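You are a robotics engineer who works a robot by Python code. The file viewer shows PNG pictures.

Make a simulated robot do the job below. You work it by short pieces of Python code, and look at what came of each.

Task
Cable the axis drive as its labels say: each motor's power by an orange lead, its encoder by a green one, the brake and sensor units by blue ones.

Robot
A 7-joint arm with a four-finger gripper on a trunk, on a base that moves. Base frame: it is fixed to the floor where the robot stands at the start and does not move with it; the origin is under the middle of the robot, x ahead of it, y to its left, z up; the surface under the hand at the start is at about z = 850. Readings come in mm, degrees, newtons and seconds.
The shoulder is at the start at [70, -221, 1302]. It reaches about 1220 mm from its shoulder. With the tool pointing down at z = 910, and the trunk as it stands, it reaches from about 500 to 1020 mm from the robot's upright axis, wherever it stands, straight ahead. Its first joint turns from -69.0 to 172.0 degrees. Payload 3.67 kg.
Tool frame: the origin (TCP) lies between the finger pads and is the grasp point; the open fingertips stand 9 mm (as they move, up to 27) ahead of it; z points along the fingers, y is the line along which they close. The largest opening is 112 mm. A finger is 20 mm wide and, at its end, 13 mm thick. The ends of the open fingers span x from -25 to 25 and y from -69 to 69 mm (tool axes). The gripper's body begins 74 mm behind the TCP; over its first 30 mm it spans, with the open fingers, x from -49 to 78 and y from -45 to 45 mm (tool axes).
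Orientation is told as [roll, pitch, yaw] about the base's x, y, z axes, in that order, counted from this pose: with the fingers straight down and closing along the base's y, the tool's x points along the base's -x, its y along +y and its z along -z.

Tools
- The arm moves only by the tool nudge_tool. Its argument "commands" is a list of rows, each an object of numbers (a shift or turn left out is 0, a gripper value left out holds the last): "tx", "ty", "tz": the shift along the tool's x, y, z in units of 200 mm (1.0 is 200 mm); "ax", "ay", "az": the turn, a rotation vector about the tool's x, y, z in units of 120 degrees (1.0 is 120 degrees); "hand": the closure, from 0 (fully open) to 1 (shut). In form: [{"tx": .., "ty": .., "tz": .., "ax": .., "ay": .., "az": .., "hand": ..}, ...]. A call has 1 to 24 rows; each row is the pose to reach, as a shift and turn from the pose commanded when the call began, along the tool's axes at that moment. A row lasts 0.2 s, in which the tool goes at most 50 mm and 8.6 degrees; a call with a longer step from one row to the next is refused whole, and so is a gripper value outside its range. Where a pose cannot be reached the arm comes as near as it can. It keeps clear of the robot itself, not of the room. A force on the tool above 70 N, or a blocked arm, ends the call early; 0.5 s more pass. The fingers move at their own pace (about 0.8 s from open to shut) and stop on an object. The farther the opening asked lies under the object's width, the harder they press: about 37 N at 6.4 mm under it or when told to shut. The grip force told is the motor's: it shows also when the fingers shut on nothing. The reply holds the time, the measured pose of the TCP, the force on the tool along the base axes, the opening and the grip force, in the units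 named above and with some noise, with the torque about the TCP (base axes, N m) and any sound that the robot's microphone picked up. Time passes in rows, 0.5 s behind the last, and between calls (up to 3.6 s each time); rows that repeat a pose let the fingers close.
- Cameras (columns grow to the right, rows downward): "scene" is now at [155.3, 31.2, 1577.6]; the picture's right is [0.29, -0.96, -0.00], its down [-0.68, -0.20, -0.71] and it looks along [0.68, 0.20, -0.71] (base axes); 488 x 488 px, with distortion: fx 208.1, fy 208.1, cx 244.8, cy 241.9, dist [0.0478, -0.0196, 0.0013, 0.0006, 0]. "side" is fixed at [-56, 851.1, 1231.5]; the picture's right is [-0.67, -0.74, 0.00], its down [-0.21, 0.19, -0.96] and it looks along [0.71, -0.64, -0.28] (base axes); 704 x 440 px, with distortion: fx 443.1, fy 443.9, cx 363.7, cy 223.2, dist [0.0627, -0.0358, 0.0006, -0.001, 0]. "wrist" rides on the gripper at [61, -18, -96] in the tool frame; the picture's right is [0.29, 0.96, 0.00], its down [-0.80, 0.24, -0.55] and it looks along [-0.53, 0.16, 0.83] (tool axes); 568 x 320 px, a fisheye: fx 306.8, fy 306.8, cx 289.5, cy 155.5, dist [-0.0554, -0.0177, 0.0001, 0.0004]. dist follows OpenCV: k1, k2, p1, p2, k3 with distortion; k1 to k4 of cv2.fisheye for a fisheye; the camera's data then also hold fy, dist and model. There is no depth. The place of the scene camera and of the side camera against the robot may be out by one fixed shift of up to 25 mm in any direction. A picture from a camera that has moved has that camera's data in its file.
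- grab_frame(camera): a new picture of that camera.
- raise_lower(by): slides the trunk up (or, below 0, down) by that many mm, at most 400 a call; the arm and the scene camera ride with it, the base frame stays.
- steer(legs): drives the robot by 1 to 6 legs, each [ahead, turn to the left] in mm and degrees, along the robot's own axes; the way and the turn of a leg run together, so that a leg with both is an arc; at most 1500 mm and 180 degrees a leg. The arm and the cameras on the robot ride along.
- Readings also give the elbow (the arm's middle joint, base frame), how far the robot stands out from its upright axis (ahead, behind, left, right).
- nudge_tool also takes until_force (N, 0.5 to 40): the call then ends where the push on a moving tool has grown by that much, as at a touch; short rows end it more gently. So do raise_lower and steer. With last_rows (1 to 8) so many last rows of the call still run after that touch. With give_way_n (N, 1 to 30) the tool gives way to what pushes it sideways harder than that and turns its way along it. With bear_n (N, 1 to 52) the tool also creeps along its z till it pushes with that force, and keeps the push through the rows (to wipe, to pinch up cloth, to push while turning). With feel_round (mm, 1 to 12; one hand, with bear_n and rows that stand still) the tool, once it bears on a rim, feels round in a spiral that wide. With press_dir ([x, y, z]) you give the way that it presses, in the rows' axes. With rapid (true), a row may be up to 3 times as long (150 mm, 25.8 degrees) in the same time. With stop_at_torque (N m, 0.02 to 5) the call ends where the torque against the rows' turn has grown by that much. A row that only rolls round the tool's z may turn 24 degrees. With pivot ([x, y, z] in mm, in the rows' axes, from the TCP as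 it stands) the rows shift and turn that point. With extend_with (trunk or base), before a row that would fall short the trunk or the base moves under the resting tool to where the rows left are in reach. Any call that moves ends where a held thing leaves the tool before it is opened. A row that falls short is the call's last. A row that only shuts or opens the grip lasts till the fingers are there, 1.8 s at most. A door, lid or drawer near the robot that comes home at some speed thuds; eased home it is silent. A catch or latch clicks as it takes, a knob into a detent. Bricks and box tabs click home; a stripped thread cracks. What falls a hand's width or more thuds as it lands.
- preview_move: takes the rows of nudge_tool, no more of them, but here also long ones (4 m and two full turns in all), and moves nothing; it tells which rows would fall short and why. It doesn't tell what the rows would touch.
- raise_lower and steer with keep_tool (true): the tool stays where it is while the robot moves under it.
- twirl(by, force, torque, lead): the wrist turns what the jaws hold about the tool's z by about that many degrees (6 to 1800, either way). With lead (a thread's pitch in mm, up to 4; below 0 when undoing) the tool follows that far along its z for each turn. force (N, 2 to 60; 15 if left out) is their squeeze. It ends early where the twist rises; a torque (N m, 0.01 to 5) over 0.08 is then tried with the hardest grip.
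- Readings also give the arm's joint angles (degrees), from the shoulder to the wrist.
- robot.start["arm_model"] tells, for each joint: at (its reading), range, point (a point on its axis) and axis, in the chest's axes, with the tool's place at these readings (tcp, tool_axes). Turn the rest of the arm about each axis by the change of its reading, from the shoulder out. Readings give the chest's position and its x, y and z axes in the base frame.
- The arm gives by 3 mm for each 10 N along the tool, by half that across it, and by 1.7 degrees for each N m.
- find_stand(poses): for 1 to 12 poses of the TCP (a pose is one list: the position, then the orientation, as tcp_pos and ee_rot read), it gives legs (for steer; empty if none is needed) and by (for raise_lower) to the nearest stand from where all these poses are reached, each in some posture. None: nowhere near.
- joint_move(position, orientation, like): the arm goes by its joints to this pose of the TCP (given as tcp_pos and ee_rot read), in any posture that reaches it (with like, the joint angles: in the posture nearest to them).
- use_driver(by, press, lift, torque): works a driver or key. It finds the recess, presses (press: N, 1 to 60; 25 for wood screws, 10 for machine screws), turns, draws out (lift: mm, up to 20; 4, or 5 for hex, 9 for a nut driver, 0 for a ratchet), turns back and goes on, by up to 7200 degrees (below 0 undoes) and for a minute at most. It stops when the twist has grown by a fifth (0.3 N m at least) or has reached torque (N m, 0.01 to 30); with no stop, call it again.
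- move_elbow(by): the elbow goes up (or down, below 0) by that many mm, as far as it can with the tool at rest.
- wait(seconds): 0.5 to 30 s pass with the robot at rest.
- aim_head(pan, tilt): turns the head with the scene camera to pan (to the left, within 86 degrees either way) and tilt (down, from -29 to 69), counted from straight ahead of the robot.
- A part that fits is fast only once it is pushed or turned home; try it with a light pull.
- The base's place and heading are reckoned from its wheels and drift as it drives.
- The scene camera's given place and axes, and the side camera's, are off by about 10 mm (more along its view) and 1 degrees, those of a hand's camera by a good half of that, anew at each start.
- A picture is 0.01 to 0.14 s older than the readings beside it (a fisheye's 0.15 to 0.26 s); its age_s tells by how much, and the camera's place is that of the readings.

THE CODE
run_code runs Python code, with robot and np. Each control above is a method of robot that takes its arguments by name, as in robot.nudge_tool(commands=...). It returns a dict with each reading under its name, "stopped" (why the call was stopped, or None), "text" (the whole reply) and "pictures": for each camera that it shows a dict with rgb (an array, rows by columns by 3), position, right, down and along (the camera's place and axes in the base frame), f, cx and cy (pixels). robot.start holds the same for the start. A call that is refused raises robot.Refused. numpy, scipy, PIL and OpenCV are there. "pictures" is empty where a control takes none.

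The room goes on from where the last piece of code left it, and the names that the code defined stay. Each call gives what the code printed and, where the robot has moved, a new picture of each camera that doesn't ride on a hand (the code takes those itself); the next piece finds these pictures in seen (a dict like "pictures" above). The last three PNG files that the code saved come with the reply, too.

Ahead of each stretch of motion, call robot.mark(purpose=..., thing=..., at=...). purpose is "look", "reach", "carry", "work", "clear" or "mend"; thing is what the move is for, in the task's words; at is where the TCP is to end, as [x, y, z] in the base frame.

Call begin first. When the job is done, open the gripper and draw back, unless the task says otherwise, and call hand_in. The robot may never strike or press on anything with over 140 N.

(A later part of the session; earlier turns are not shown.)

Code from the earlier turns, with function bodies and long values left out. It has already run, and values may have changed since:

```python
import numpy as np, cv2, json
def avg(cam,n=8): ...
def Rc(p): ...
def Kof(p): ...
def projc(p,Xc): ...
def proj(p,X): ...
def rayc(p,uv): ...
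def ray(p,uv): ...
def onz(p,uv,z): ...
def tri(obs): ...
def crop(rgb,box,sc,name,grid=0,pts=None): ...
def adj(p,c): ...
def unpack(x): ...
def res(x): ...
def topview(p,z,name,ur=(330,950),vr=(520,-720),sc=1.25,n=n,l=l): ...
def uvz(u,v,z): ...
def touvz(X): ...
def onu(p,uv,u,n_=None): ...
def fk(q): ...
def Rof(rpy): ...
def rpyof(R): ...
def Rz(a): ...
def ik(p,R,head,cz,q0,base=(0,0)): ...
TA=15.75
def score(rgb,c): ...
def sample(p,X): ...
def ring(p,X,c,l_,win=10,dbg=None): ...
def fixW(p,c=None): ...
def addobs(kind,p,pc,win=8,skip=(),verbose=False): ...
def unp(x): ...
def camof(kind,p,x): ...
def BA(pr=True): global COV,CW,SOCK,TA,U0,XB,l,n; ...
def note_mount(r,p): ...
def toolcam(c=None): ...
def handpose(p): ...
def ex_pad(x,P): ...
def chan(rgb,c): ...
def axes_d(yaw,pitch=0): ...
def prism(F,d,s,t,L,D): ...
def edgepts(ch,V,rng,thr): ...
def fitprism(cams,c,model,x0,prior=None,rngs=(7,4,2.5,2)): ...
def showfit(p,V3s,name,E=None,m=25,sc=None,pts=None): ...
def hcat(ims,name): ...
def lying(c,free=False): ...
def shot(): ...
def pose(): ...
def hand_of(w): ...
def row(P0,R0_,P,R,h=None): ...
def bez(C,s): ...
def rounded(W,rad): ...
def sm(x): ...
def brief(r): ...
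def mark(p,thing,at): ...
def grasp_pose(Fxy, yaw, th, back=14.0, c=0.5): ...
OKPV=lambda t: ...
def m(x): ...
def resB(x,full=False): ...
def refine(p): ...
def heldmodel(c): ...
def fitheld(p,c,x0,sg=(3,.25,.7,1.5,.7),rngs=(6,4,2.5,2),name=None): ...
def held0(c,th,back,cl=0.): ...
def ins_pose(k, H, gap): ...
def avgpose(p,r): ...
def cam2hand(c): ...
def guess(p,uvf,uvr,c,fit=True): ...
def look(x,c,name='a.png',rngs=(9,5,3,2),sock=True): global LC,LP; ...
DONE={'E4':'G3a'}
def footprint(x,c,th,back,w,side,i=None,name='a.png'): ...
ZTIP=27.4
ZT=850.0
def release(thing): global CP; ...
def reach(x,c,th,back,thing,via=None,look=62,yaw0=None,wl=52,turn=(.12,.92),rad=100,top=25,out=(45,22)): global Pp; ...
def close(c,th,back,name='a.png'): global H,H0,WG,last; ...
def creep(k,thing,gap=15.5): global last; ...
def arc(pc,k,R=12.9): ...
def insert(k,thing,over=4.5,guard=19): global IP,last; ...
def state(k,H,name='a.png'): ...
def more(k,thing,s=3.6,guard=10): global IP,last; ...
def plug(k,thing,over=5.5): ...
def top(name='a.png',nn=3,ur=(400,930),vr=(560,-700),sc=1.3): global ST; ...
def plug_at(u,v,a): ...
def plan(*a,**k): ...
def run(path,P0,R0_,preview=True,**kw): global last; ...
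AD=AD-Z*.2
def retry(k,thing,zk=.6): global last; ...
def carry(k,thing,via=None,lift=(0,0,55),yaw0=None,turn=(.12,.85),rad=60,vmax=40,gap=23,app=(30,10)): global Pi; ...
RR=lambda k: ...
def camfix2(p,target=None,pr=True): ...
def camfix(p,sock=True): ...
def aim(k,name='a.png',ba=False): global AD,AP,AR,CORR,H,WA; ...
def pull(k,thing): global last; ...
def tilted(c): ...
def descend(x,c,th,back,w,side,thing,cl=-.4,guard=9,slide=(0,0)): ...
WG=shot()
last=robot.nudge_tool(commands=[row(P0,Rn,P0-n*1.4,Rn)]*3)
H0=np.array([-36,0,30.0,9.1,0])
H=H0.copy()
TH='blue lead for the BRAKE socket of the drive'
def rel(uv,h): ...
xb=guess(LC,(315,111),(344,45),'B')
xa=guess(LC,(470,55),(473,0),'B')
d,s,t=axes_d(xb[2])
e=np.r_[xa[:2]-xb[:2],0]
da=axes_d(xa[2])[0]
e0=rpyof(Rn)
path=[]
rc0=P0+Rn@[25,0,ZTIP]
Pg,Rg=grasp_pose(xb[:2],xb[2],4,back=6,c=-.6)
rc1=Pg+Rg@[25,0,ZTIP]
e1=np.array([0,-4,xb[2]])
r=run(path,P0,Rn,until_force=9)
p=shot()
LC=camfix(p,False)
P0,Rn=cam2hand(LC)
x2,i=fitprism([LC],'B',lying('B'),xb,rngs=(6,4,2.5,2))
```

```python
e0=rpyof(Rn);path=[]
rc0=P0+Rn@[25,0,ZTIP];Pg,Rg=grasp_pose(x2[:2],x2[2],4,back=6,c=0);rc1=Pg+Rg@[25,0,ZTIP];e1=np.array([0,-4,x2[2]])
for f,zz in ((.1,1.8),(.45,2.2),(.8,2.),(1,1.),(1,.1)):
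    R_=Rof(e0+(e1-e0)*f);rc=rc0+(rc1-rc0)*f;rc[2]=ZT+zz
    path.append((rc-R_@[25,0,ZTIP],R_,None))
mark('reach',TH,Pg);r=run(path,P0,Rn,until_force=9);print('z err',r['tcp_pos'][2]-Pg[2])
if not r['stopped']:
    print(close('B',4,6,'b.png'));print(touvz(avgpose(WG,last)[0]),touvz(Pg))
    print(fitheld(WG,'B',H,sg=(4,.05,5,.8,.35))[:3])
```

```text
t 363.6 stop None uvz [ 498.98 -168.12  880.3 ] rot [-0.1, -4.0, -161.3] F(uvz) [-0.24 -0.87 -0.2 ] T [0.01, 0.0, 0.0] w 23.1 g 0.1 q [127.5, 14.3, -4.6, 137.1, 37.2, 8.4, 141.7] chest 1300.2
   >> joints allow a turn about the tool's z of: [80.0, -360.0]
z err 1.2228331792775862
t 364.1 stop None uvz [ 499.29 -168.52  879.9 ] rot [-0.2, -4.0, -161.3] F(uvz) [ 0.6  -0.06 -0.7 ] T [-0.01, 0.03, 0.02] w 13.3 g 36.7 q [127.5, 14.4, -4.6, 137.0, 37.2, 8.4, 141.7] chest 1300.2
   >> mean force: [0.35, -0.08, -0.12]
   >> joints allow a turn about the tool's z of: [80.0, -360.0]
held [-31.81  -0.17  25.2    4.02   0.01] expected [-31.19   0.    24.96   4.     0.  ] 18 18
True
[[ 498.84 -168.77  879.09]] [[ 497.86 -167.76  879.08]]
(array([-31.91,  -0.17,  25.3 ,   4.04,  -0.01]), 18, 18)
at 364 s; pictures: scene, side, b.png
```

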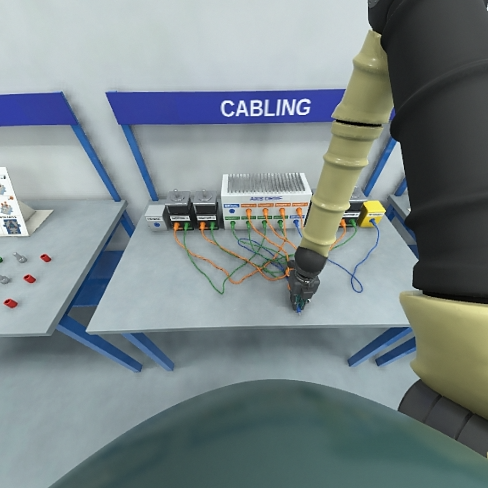

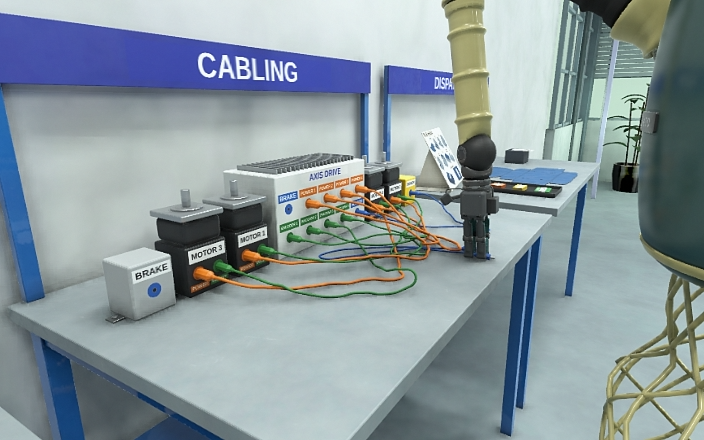

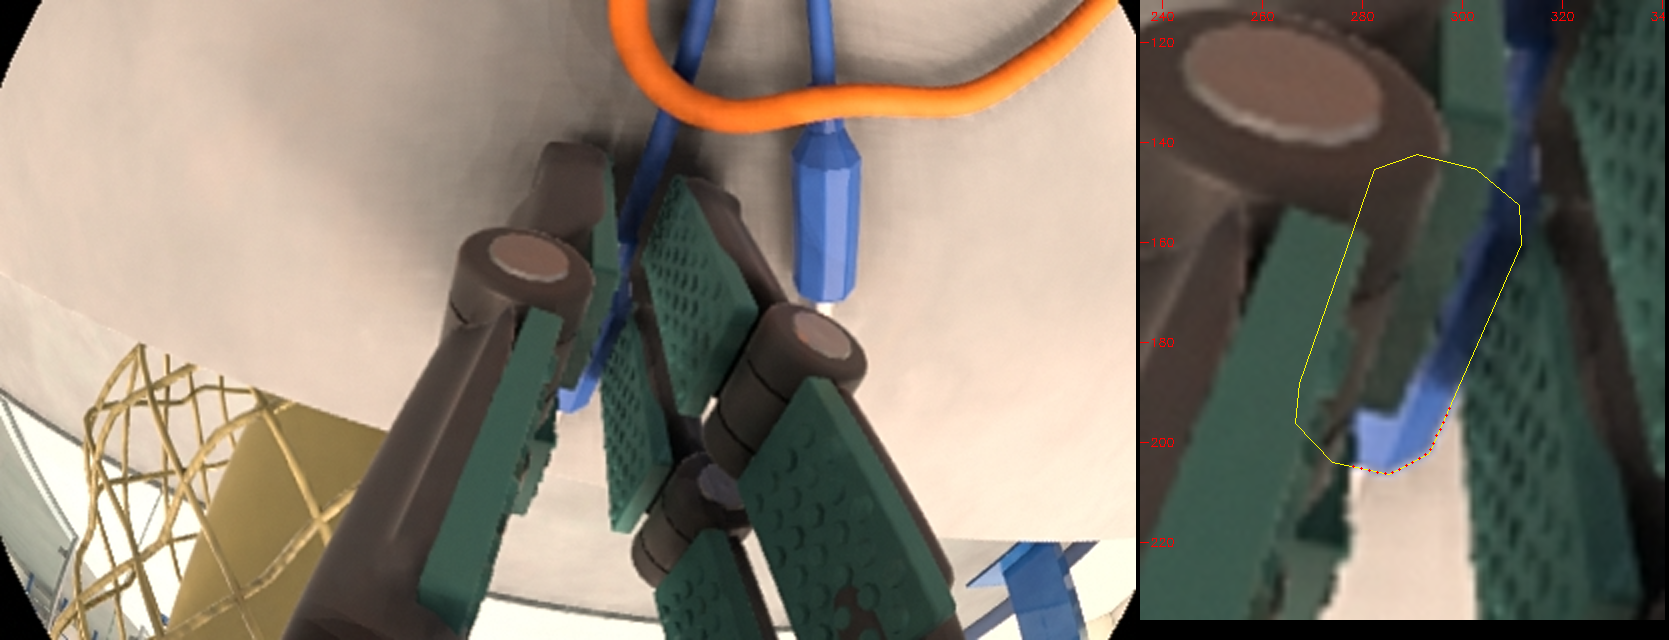

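```python
r=carry('DB',TH,lift=(18,60,70),via=[uvz(600,20,1005)],app=(50,14),turn=(.1,.85),rad=90,yaw0=-161.3)
aim('DB')
_=top('b.png')
```

```text
rapid 39 10.0
t 369.1 stop None uvz [826.47  65.34 990.6 ] rot [0.0, -4.4, 15.2] F(uvz) [-0.41 -0.72  0.4 ] T [-0.05, -0.02, 0.0] w 13.3 g 36.8 q [126.1, 7.7, 15.3, 94.0, -34.1, -34.0, 47.1] chest 1299.4
   >> joints allow a turn about the tool's z of: [170.0, -240.0]
rings [('M1P', 50), ('DB', 53), ('P1', 98), ('E2', 58), ('E3', 48)] corr [-1.49 -0.93  1.52  0.02  0.01 -0.  ] off [-0.01  0.17]
held [-31.88  -0.22  25.51   3.96   0.03] change [-0.07 -0.06  0.31 -0.06  0.02] 17 17
to go (u,v,z) [24.75 -0.48 -2.12] rot [-0.01 -4.4  15.25] want [ 0.   -3.96 15.54]
at 369 s; pictures: scene, side, a.png, b.png
```

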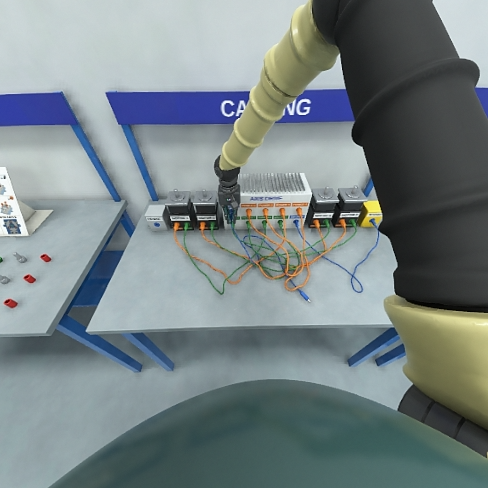

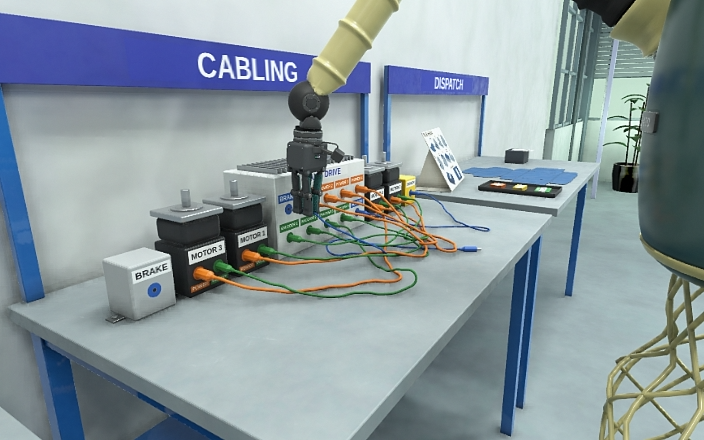

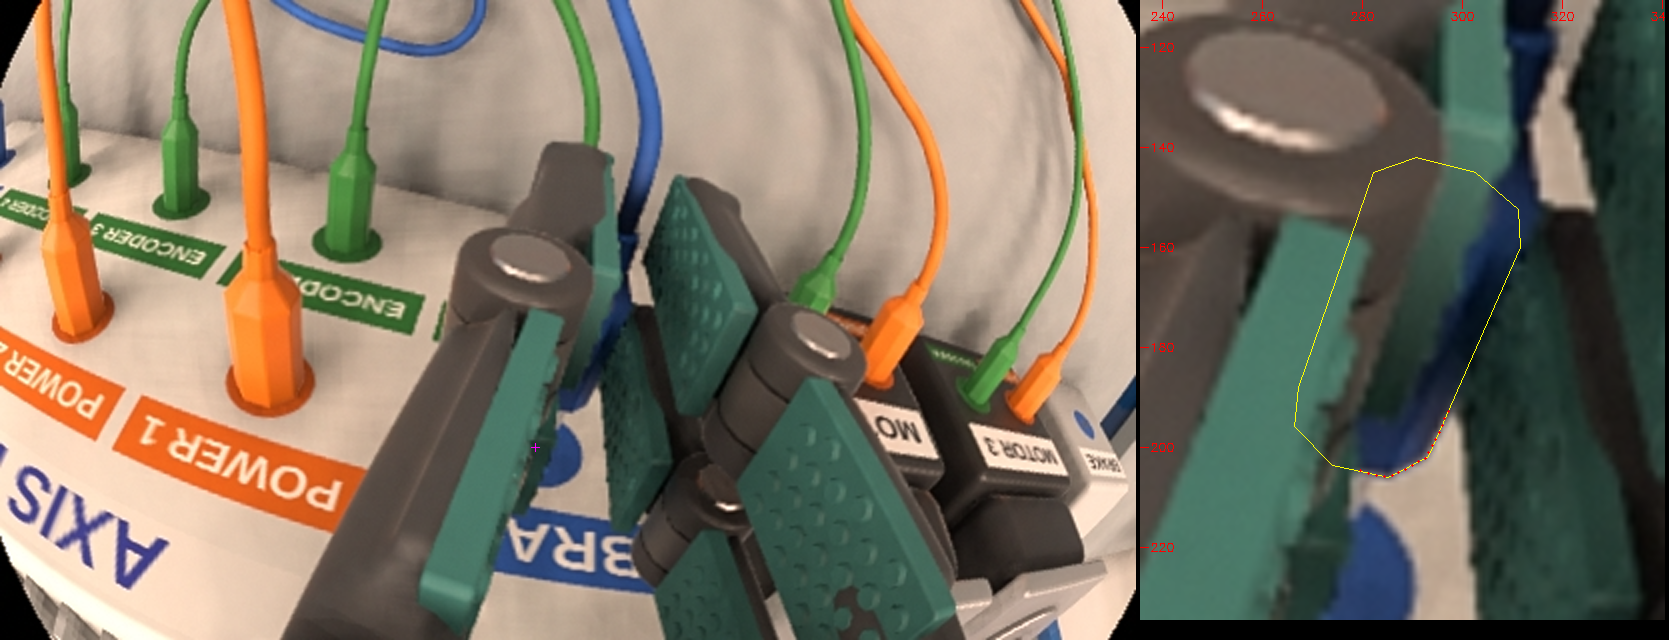

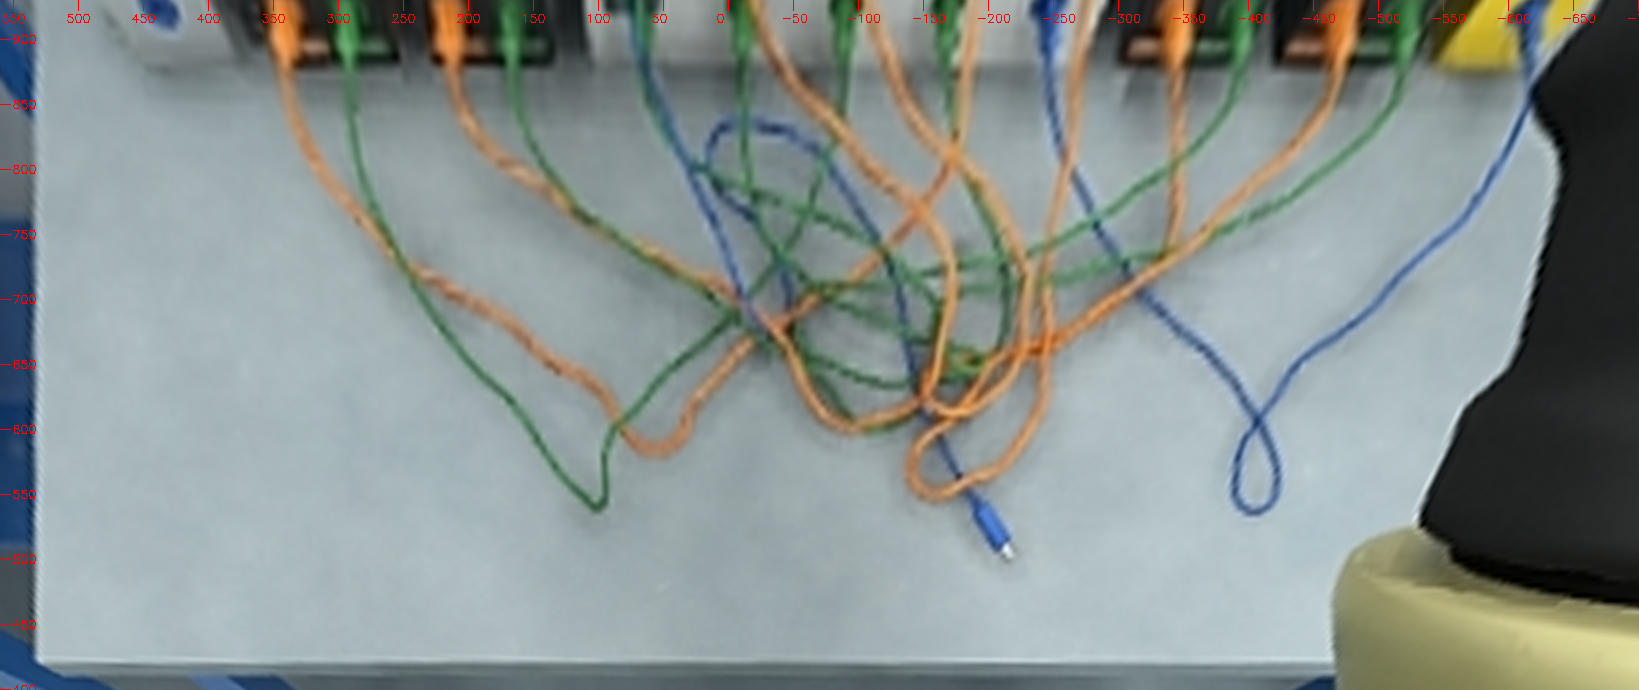

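```python
creep('DB',TH);aim('DB')
e=touvz(AD)[0]
if abs(e[1])<1.5 and abs(e[2]+.55)<1.5:
    if plug('DB',TH): DONE['DB']='B2b'
_=top('b.png',nn=5,ur=(470,900),vr=(150,-300),sc=3)
crop(avg('side',5)['rgb'],(290,190,500,310),7,'c.png',10)
```

```text
t 370.1 stop None uvz [836.83  65.98 990.2 ] rot [0.0, -4.4, 15.2] F(uvz) [-0.26 -0.55 -1.  ] T [-0.03, -0.02, 0.0] w 13.3 g 35.5 q [125.4, 7.9, 15.5, 92.6, -33.9, -34.7, 46.4] chest 1299.4
   >> joints allow a turn about the tool's z of: [170.0, -240.0]
[0.2, 0.6, 1299.4]
rings [('DB', 38), ('P1', 88), ('E3', 42)] corr [-0.81 -0.18  0.31 -0.03 -0.01  0.03] off [-0.2   0.14]
held [-31.71  -0.21  25.51   3.94   0.04] change [ 0.18  0.01 -0.   -0.02  0.01] 11 11
to go (u,v,z) [14.61 -0.69  0.44] rot [-0.09 -4.34 15.2 ] want [ 0.   -3.94 15.53]
t 373.2 stop stopped in row 11: the force on the tool changed by as much as was asked; the commanded pose now lies on the row's line, as far along as the tool got uvz [850.32  64.09 992.2 ] rot [-0.1, -3.5, 15.4] F(uvz) [-5.35  0.56  0.2 ] T [-0.04, 0.11, 0.03] w 13.3 g 36.6 q [124.2, 8.6, 16.1, 89.9, -33.1, -37.2, 44.4] chest 1299.4
   >> joints allow a turn about the tool's z of: [180.0, -240.0]
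   >> heard: snap
   >> stopped in row 11: the force on the tool changed by as much as was asked; the commanded pose now lies on the row's line, as far along as the tool got
rings [('P1', 102), ('P2', 96)] corr [-0.28  0.41 -0.59  0.02  0.02  0.03] off [0. 0.]
held [-31.71  -0.21  25.51   3.94   0.04] 0 0 front-socket [-0.33 -0.24  0.41] rot [-0.11 -3.53 15.41] chest [-0.2, 0.5, 1299.4]
t 374.0 stop None uvz [850.07  63.95 991.8 ] rot [0.0, -4.3, 15.5] F(uvz) [ 7.4   0.84 -2.9 ] T [0.01, -0.05, 0.09] w 13.3 g 37.1 q [124.6, 8.3, 15.7, 90.6, -33.3, -36.1, 44.9] chest 1299.2
   >> mean force: [5.7, 2.59, -2.63]
   >> joints allow a turn about the tool's z of: [180.0, -240.0]
mean force uvz [ 6.19  0.96 -2.63]
rings [('P1', 96), ('P2', 76)] corr [-0.47  0.3  -0.24  0.01  0.    0.02] off [0. 0.]
held [-31.71  -0.21  25.51   3.94   0.04] 0 0 front-socket [-0.57 -0.32  0.65] rot [ 0.03 -4.26 15.47] chest [0.6, -0.1, 1299.2]
HOME
at 374 s; pictures: scene, side, a.png, b.png, c.png
```

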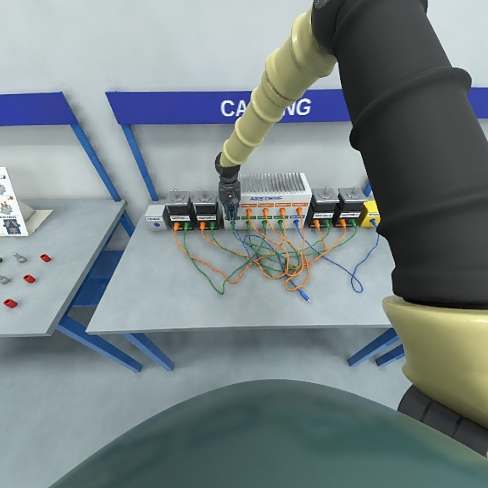

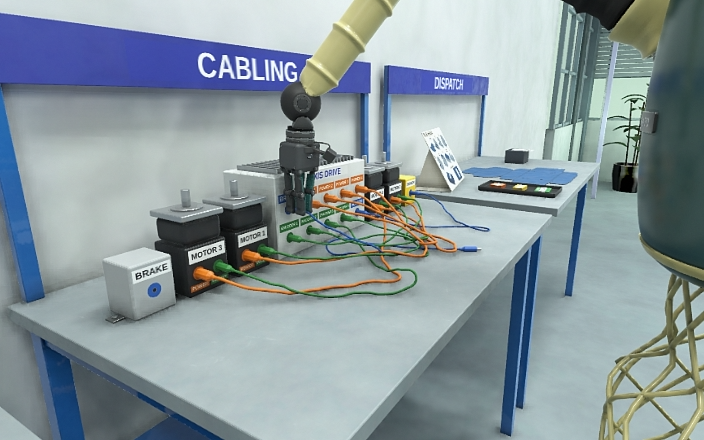

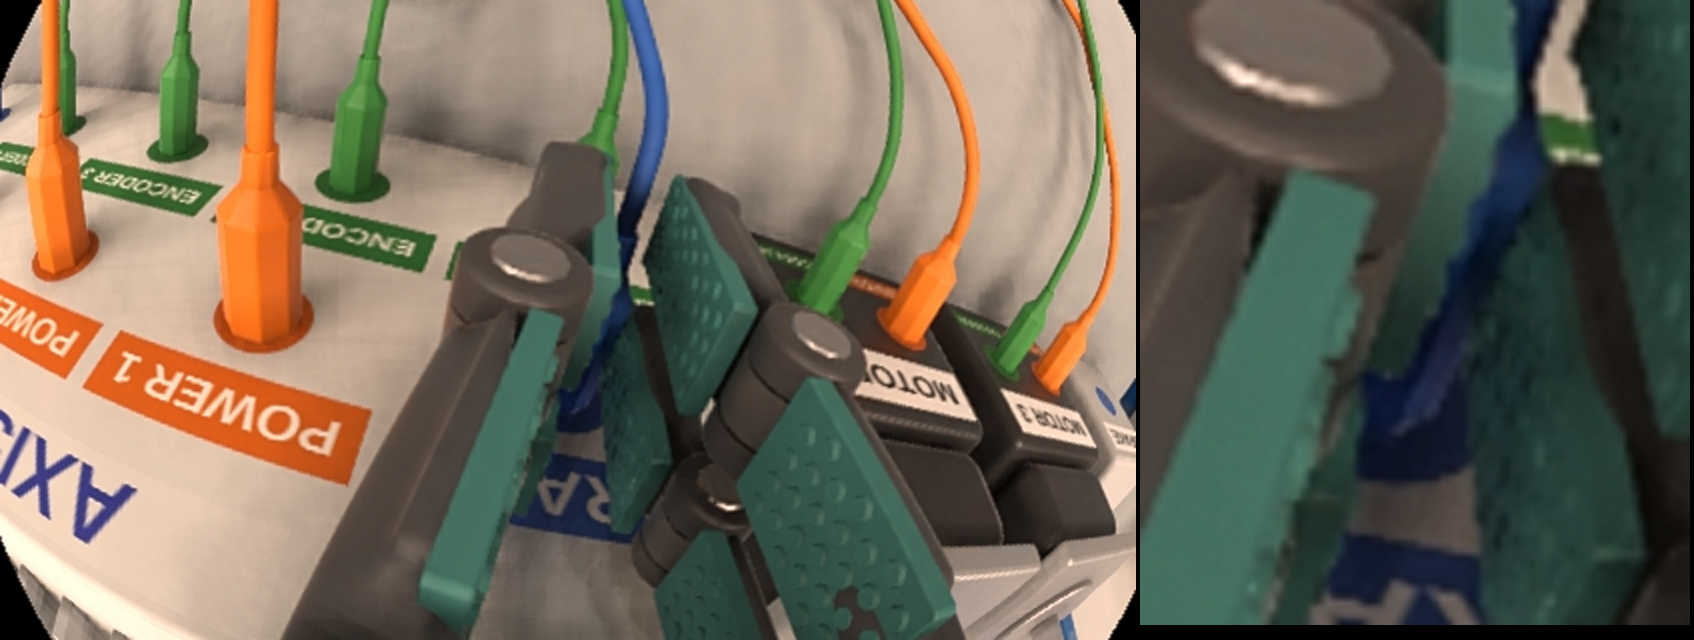

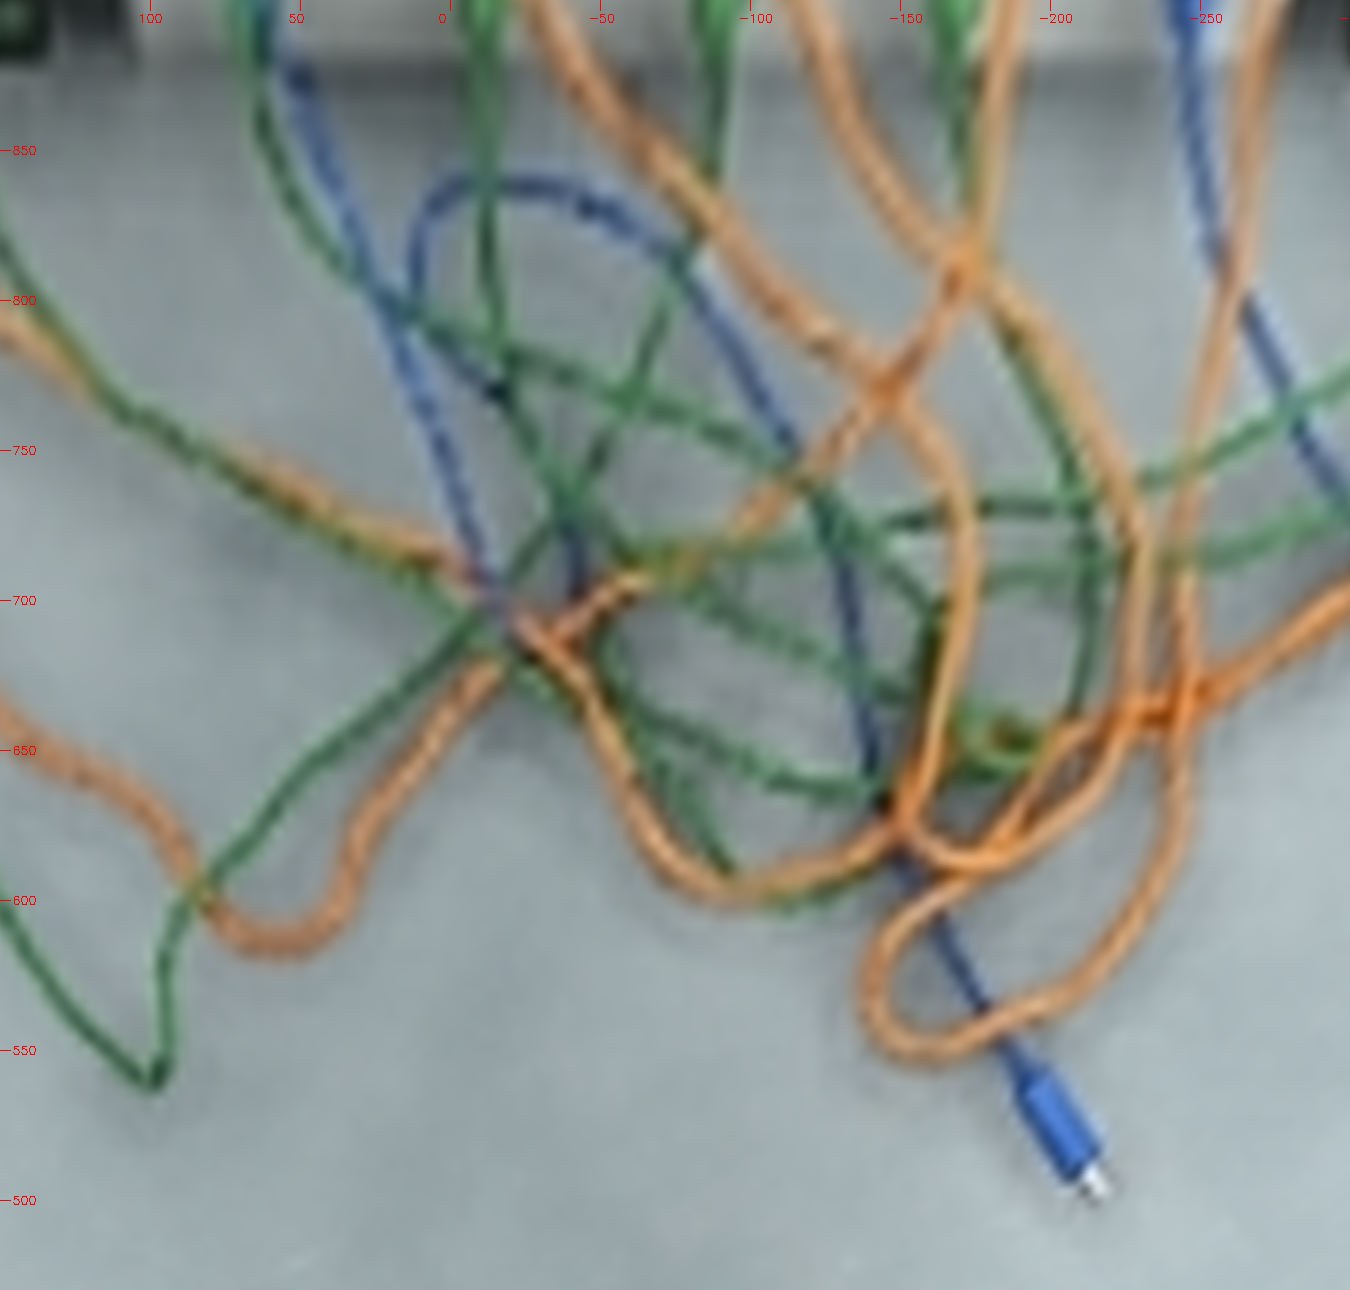

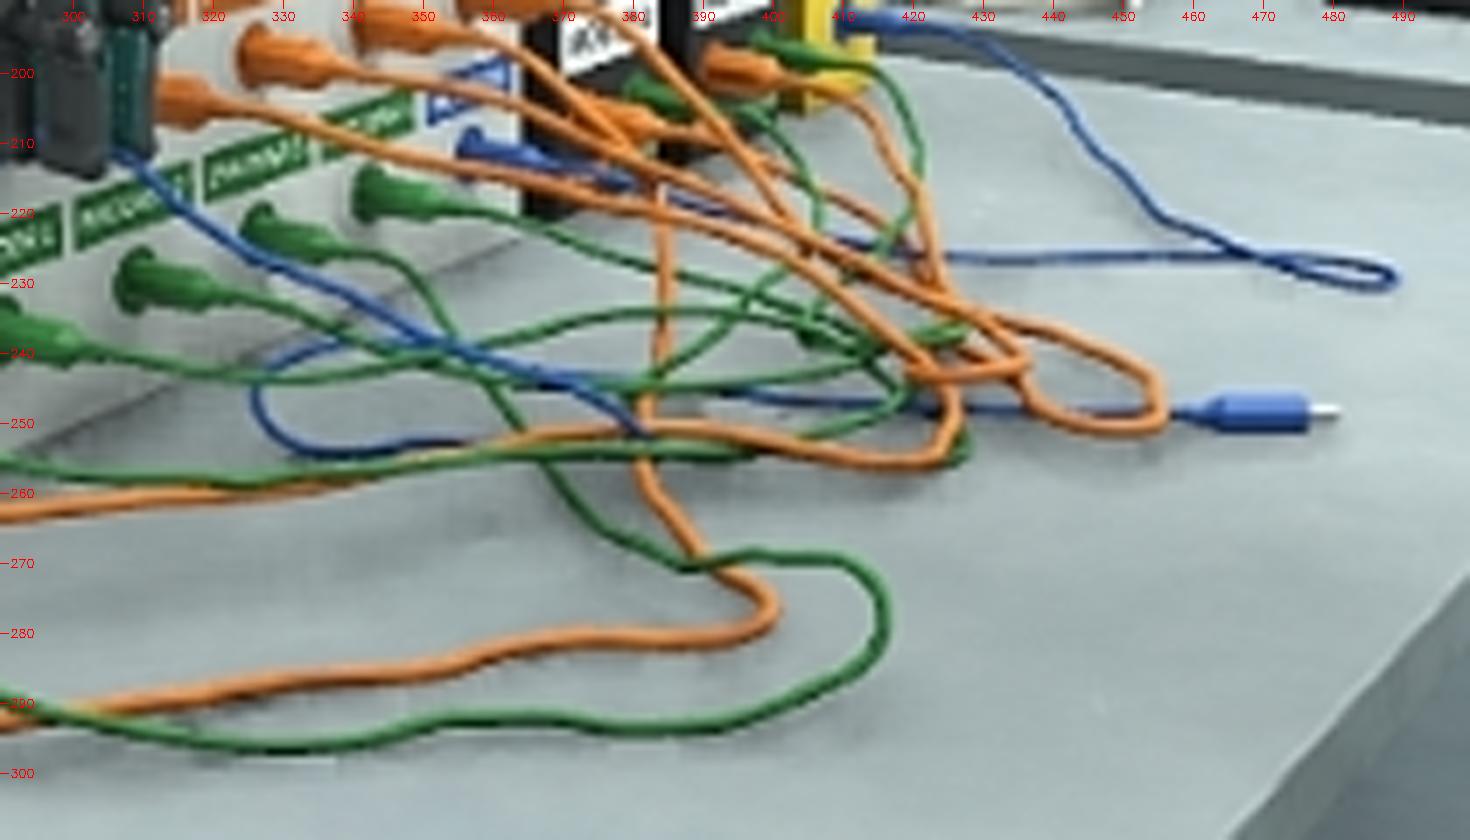

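```python
r=release('blue plug in the drive\'s BRAKE socket')
TH='blue lead for the brake unit'
x=plug_at(513,-212,-149)
r=reach(x,'B',4,6,TH,via=[uvz(680,-70,1025)],out=(50,12),top=18,turn=(.1,.95),rad=100,wl=45)
x,i=look(x,'B',rngs=(12,8,5,3,2),sock=False)
footprint(x,'B',4,6,22,0)
```

```text
t 376.5 stop None uvz [ 840.22   65.87 1016.1 ] rot [-0.5, -4.2, 15.5] F(uvz) [ 0.06 -0.54  0.  ] T [0.02, -0.02, 0.05] w 24.1 g 0.0 q [127.3, 8.1, 15.7, 92.3, -32.7, -37.2, 44.9] chest 1299.4
   >> joints allow a turn about the tool's z of: [170.0, -240.0]
t 381.6 stop None uvz [ 540.95 -196.32  940.3 ] rot [-0.4, -3.6, -133.3] F(uvz) [0.01 0.41 0.5 ] T [-0.03, -0.02, 0.02] w 45.4 g 0.0 q [135.4, 7.8, -12.1, 135.4, 26.8, -3.2, 123.8] chest 1299.8
   >> joints allow a turn about the tool's z of: [100.0, -360.0]
rings [] corr [0. 0. 0. 0. 0. 0.] off [0. 0.]
plug [ 511.68 -210.28] -147.4 moved [-1.74  1.3   1.64] 84 79
at 382 s; pictures: scene, side, a.png
```

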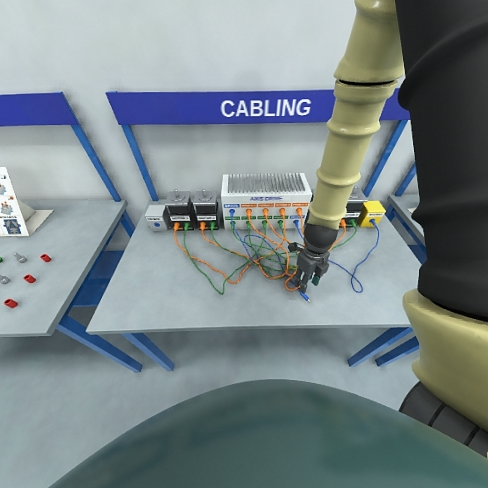

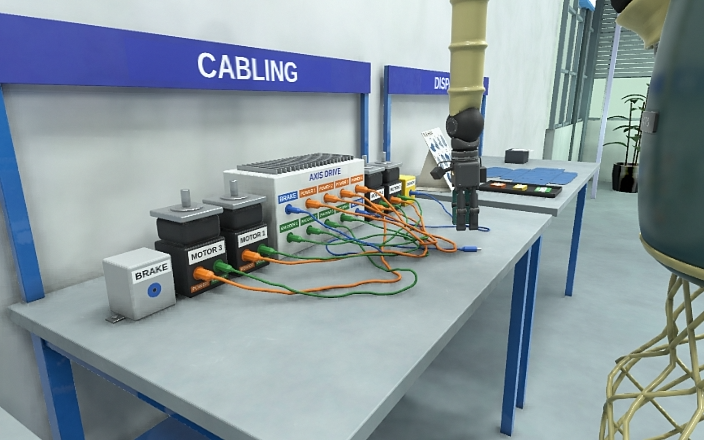

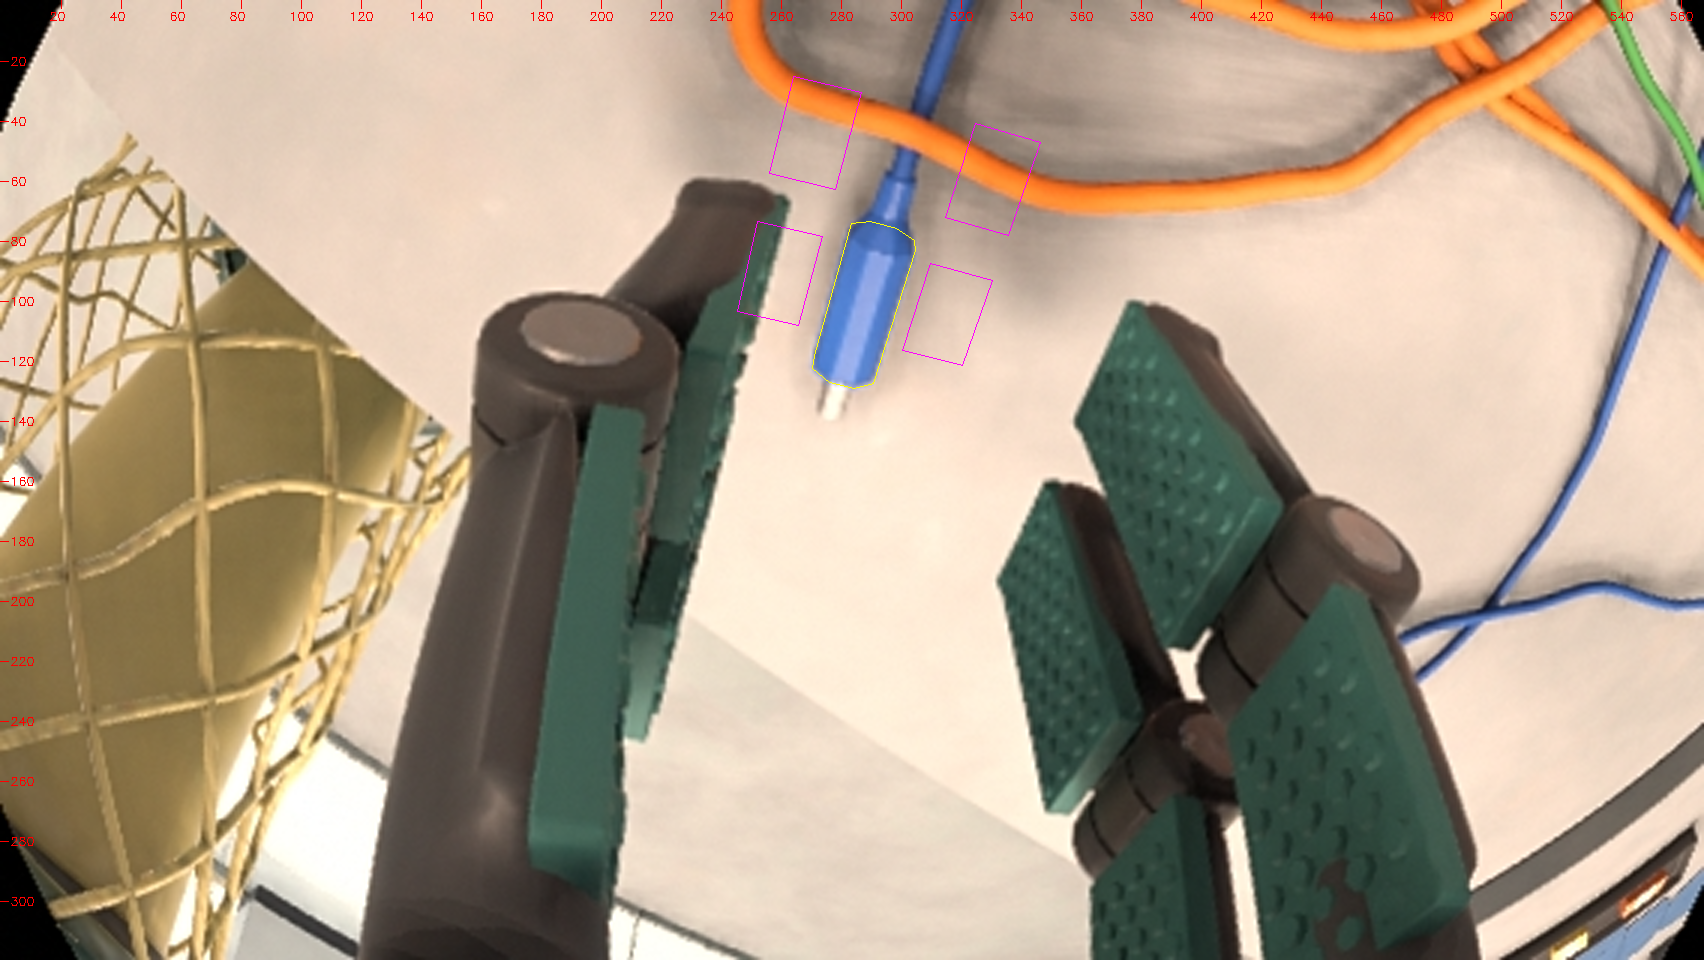

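```python
r=descend(x,'B',4,6,22,0,TH,cl=0.,slide=(16,0))
if not r['stopped']:
    print(close('B',4,6,'b.png'));print(touvz(avgpose(WG,last)[0]),touvz(grasp_pose(x[:2],x[2],4,back=6,c=0)[0]))
    print(fitheld(WG,'B',H0,sg=(4,.05,5,.8,.35))[:3])
```

```text
t 385.6 stop None uvz [ 539.68 -190.46  879.4 ] rot [0.2, -4.3, -131.8] F(uvz) [-0.78 -0.2  -0.3 ] T [0.0, 0.05, 0.0] w 21.8 g 0.2 q [127.4, 9.9, -9.0, 132.6, 27.5, 2.4, 122.3] chest 1299.8
   >> joints allow a turn about the tool's z of: [110.0, -360.0]
z err 0.3228331792776089
t 386.2 stop None uvz [ 540.72 -190.44  879.7 ] rot [0.2, -4.3, -131.8] F(uvz) [ 1.32 -0.47  1.6 ] T [0.0, 0.01, 0.07] w 13.1 g 36.5 q [127.5, 9.9, -9.1, 132.6, 27.5, 2.3, 122.2] chest 1299.8
   >> mean force: [-0.49, 0.11, 0.52]
   >> joints allow a turn about the tool's z of: [110.0, -360.0]
held [-30.54  -0.38  25.57   3.97   0.03] expected [-31.19   0.    24.96   4.     0.  ] 18 18
True
[[ 540.26 -191.22  880.15]] [[ 539.34 -192.56  879.08]]
(array([-31.96,  -0.  ,  27.17,   4.02,  -0.01]), 17, 17)
at 386 s; pictures: scene, side, b.png
```

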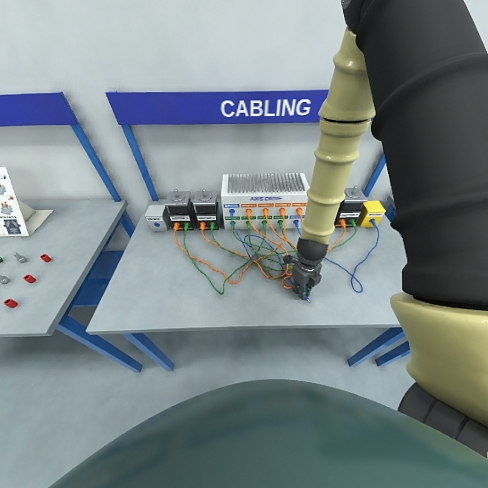

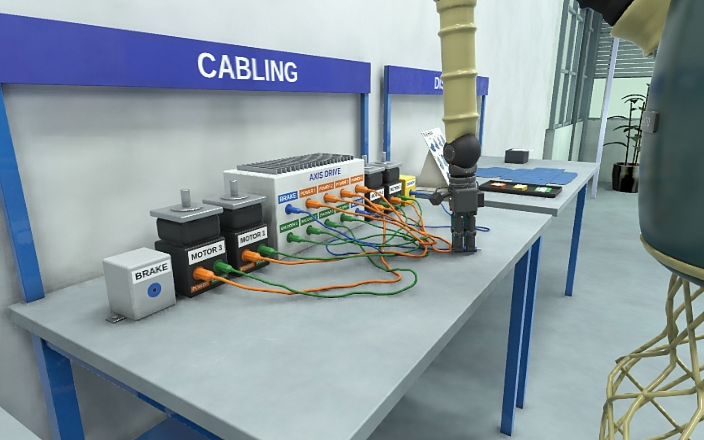

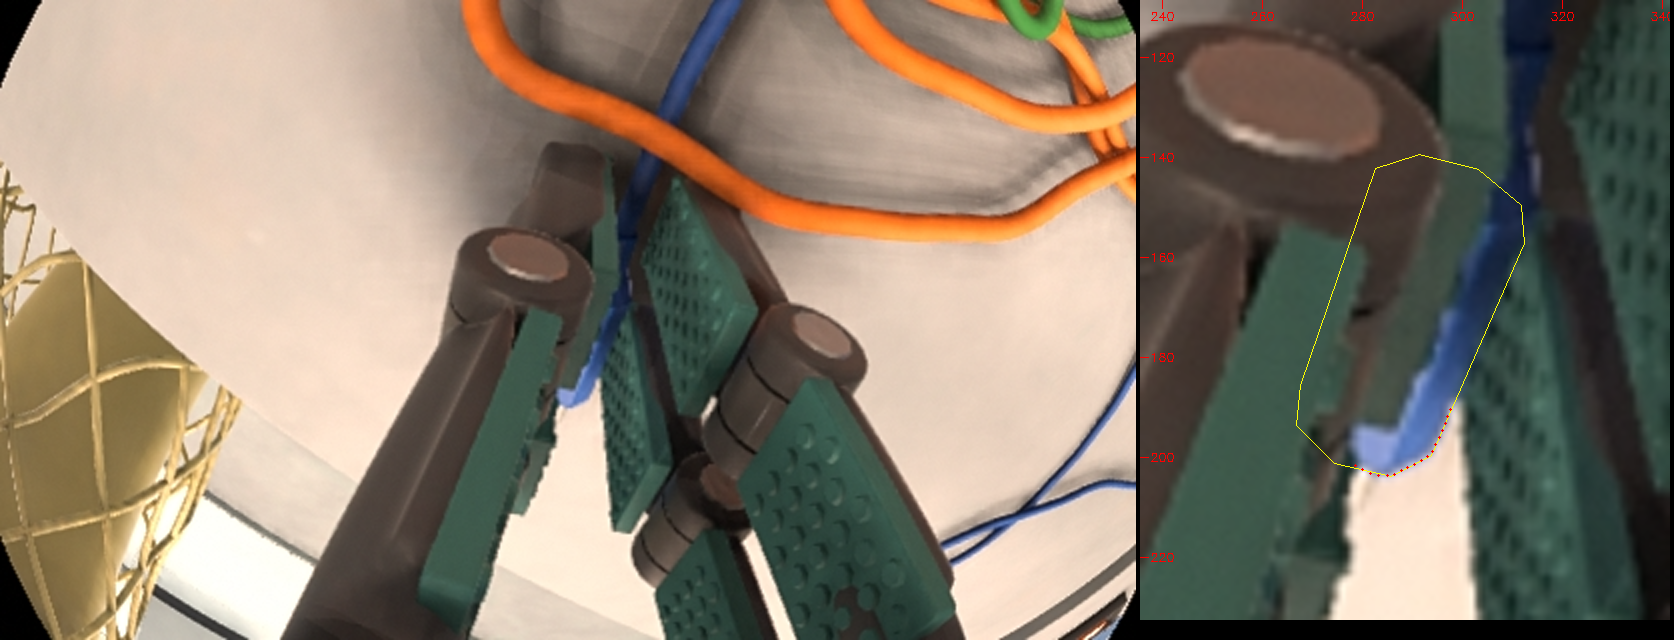

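```python
H0=np.array([-31.2,-.2,26.1,4,0]);H=fitheld(WG,'B',H0,sg=(3,.25,.6,.8,.35))[0];print(H)
P0,Rn=avgpose(WG,last);Pm=uvz(565,190,958)
path=plan(P0,Rn,[uvz(505,-165,925),uvz(505,-10,962)],Pm,[0,-4,TA],yaw0=-131.8,turn=(.1,.9),rad=90,vmax=30,wmax=8)
mark('carry',TH,ins_pose('UB',H,23)[0])
r=run(path,P0,Rn)
_=top('b.png')
crop(shot()['rgb'],(0,0,568,320),2,'a.png',None)
crop(avg('side',3)['rgb'],(230,170,510,340),5,'c.png',None)
```

```text
[-31.12  -0.26  26.2    4.01  -0.  ]
t 391.2 stop None uvz [563.87 192.5  956.9 ] rot [0.5, -4.0, 15.6] F(uvz) [-0.01 -0.41  0.  ] T [0.0, -0.03, 0.01] w 13.1 g 36.7 q [135.2, -15.5, 21.2, 117.2, -28.3, -14.4, 68.5] chest 1299.7
   >> joints allow a turn about the tool's z of: [10.0, -280.0]
at 391 s; pictures: scene, side, b.png, a.png, c.png
```

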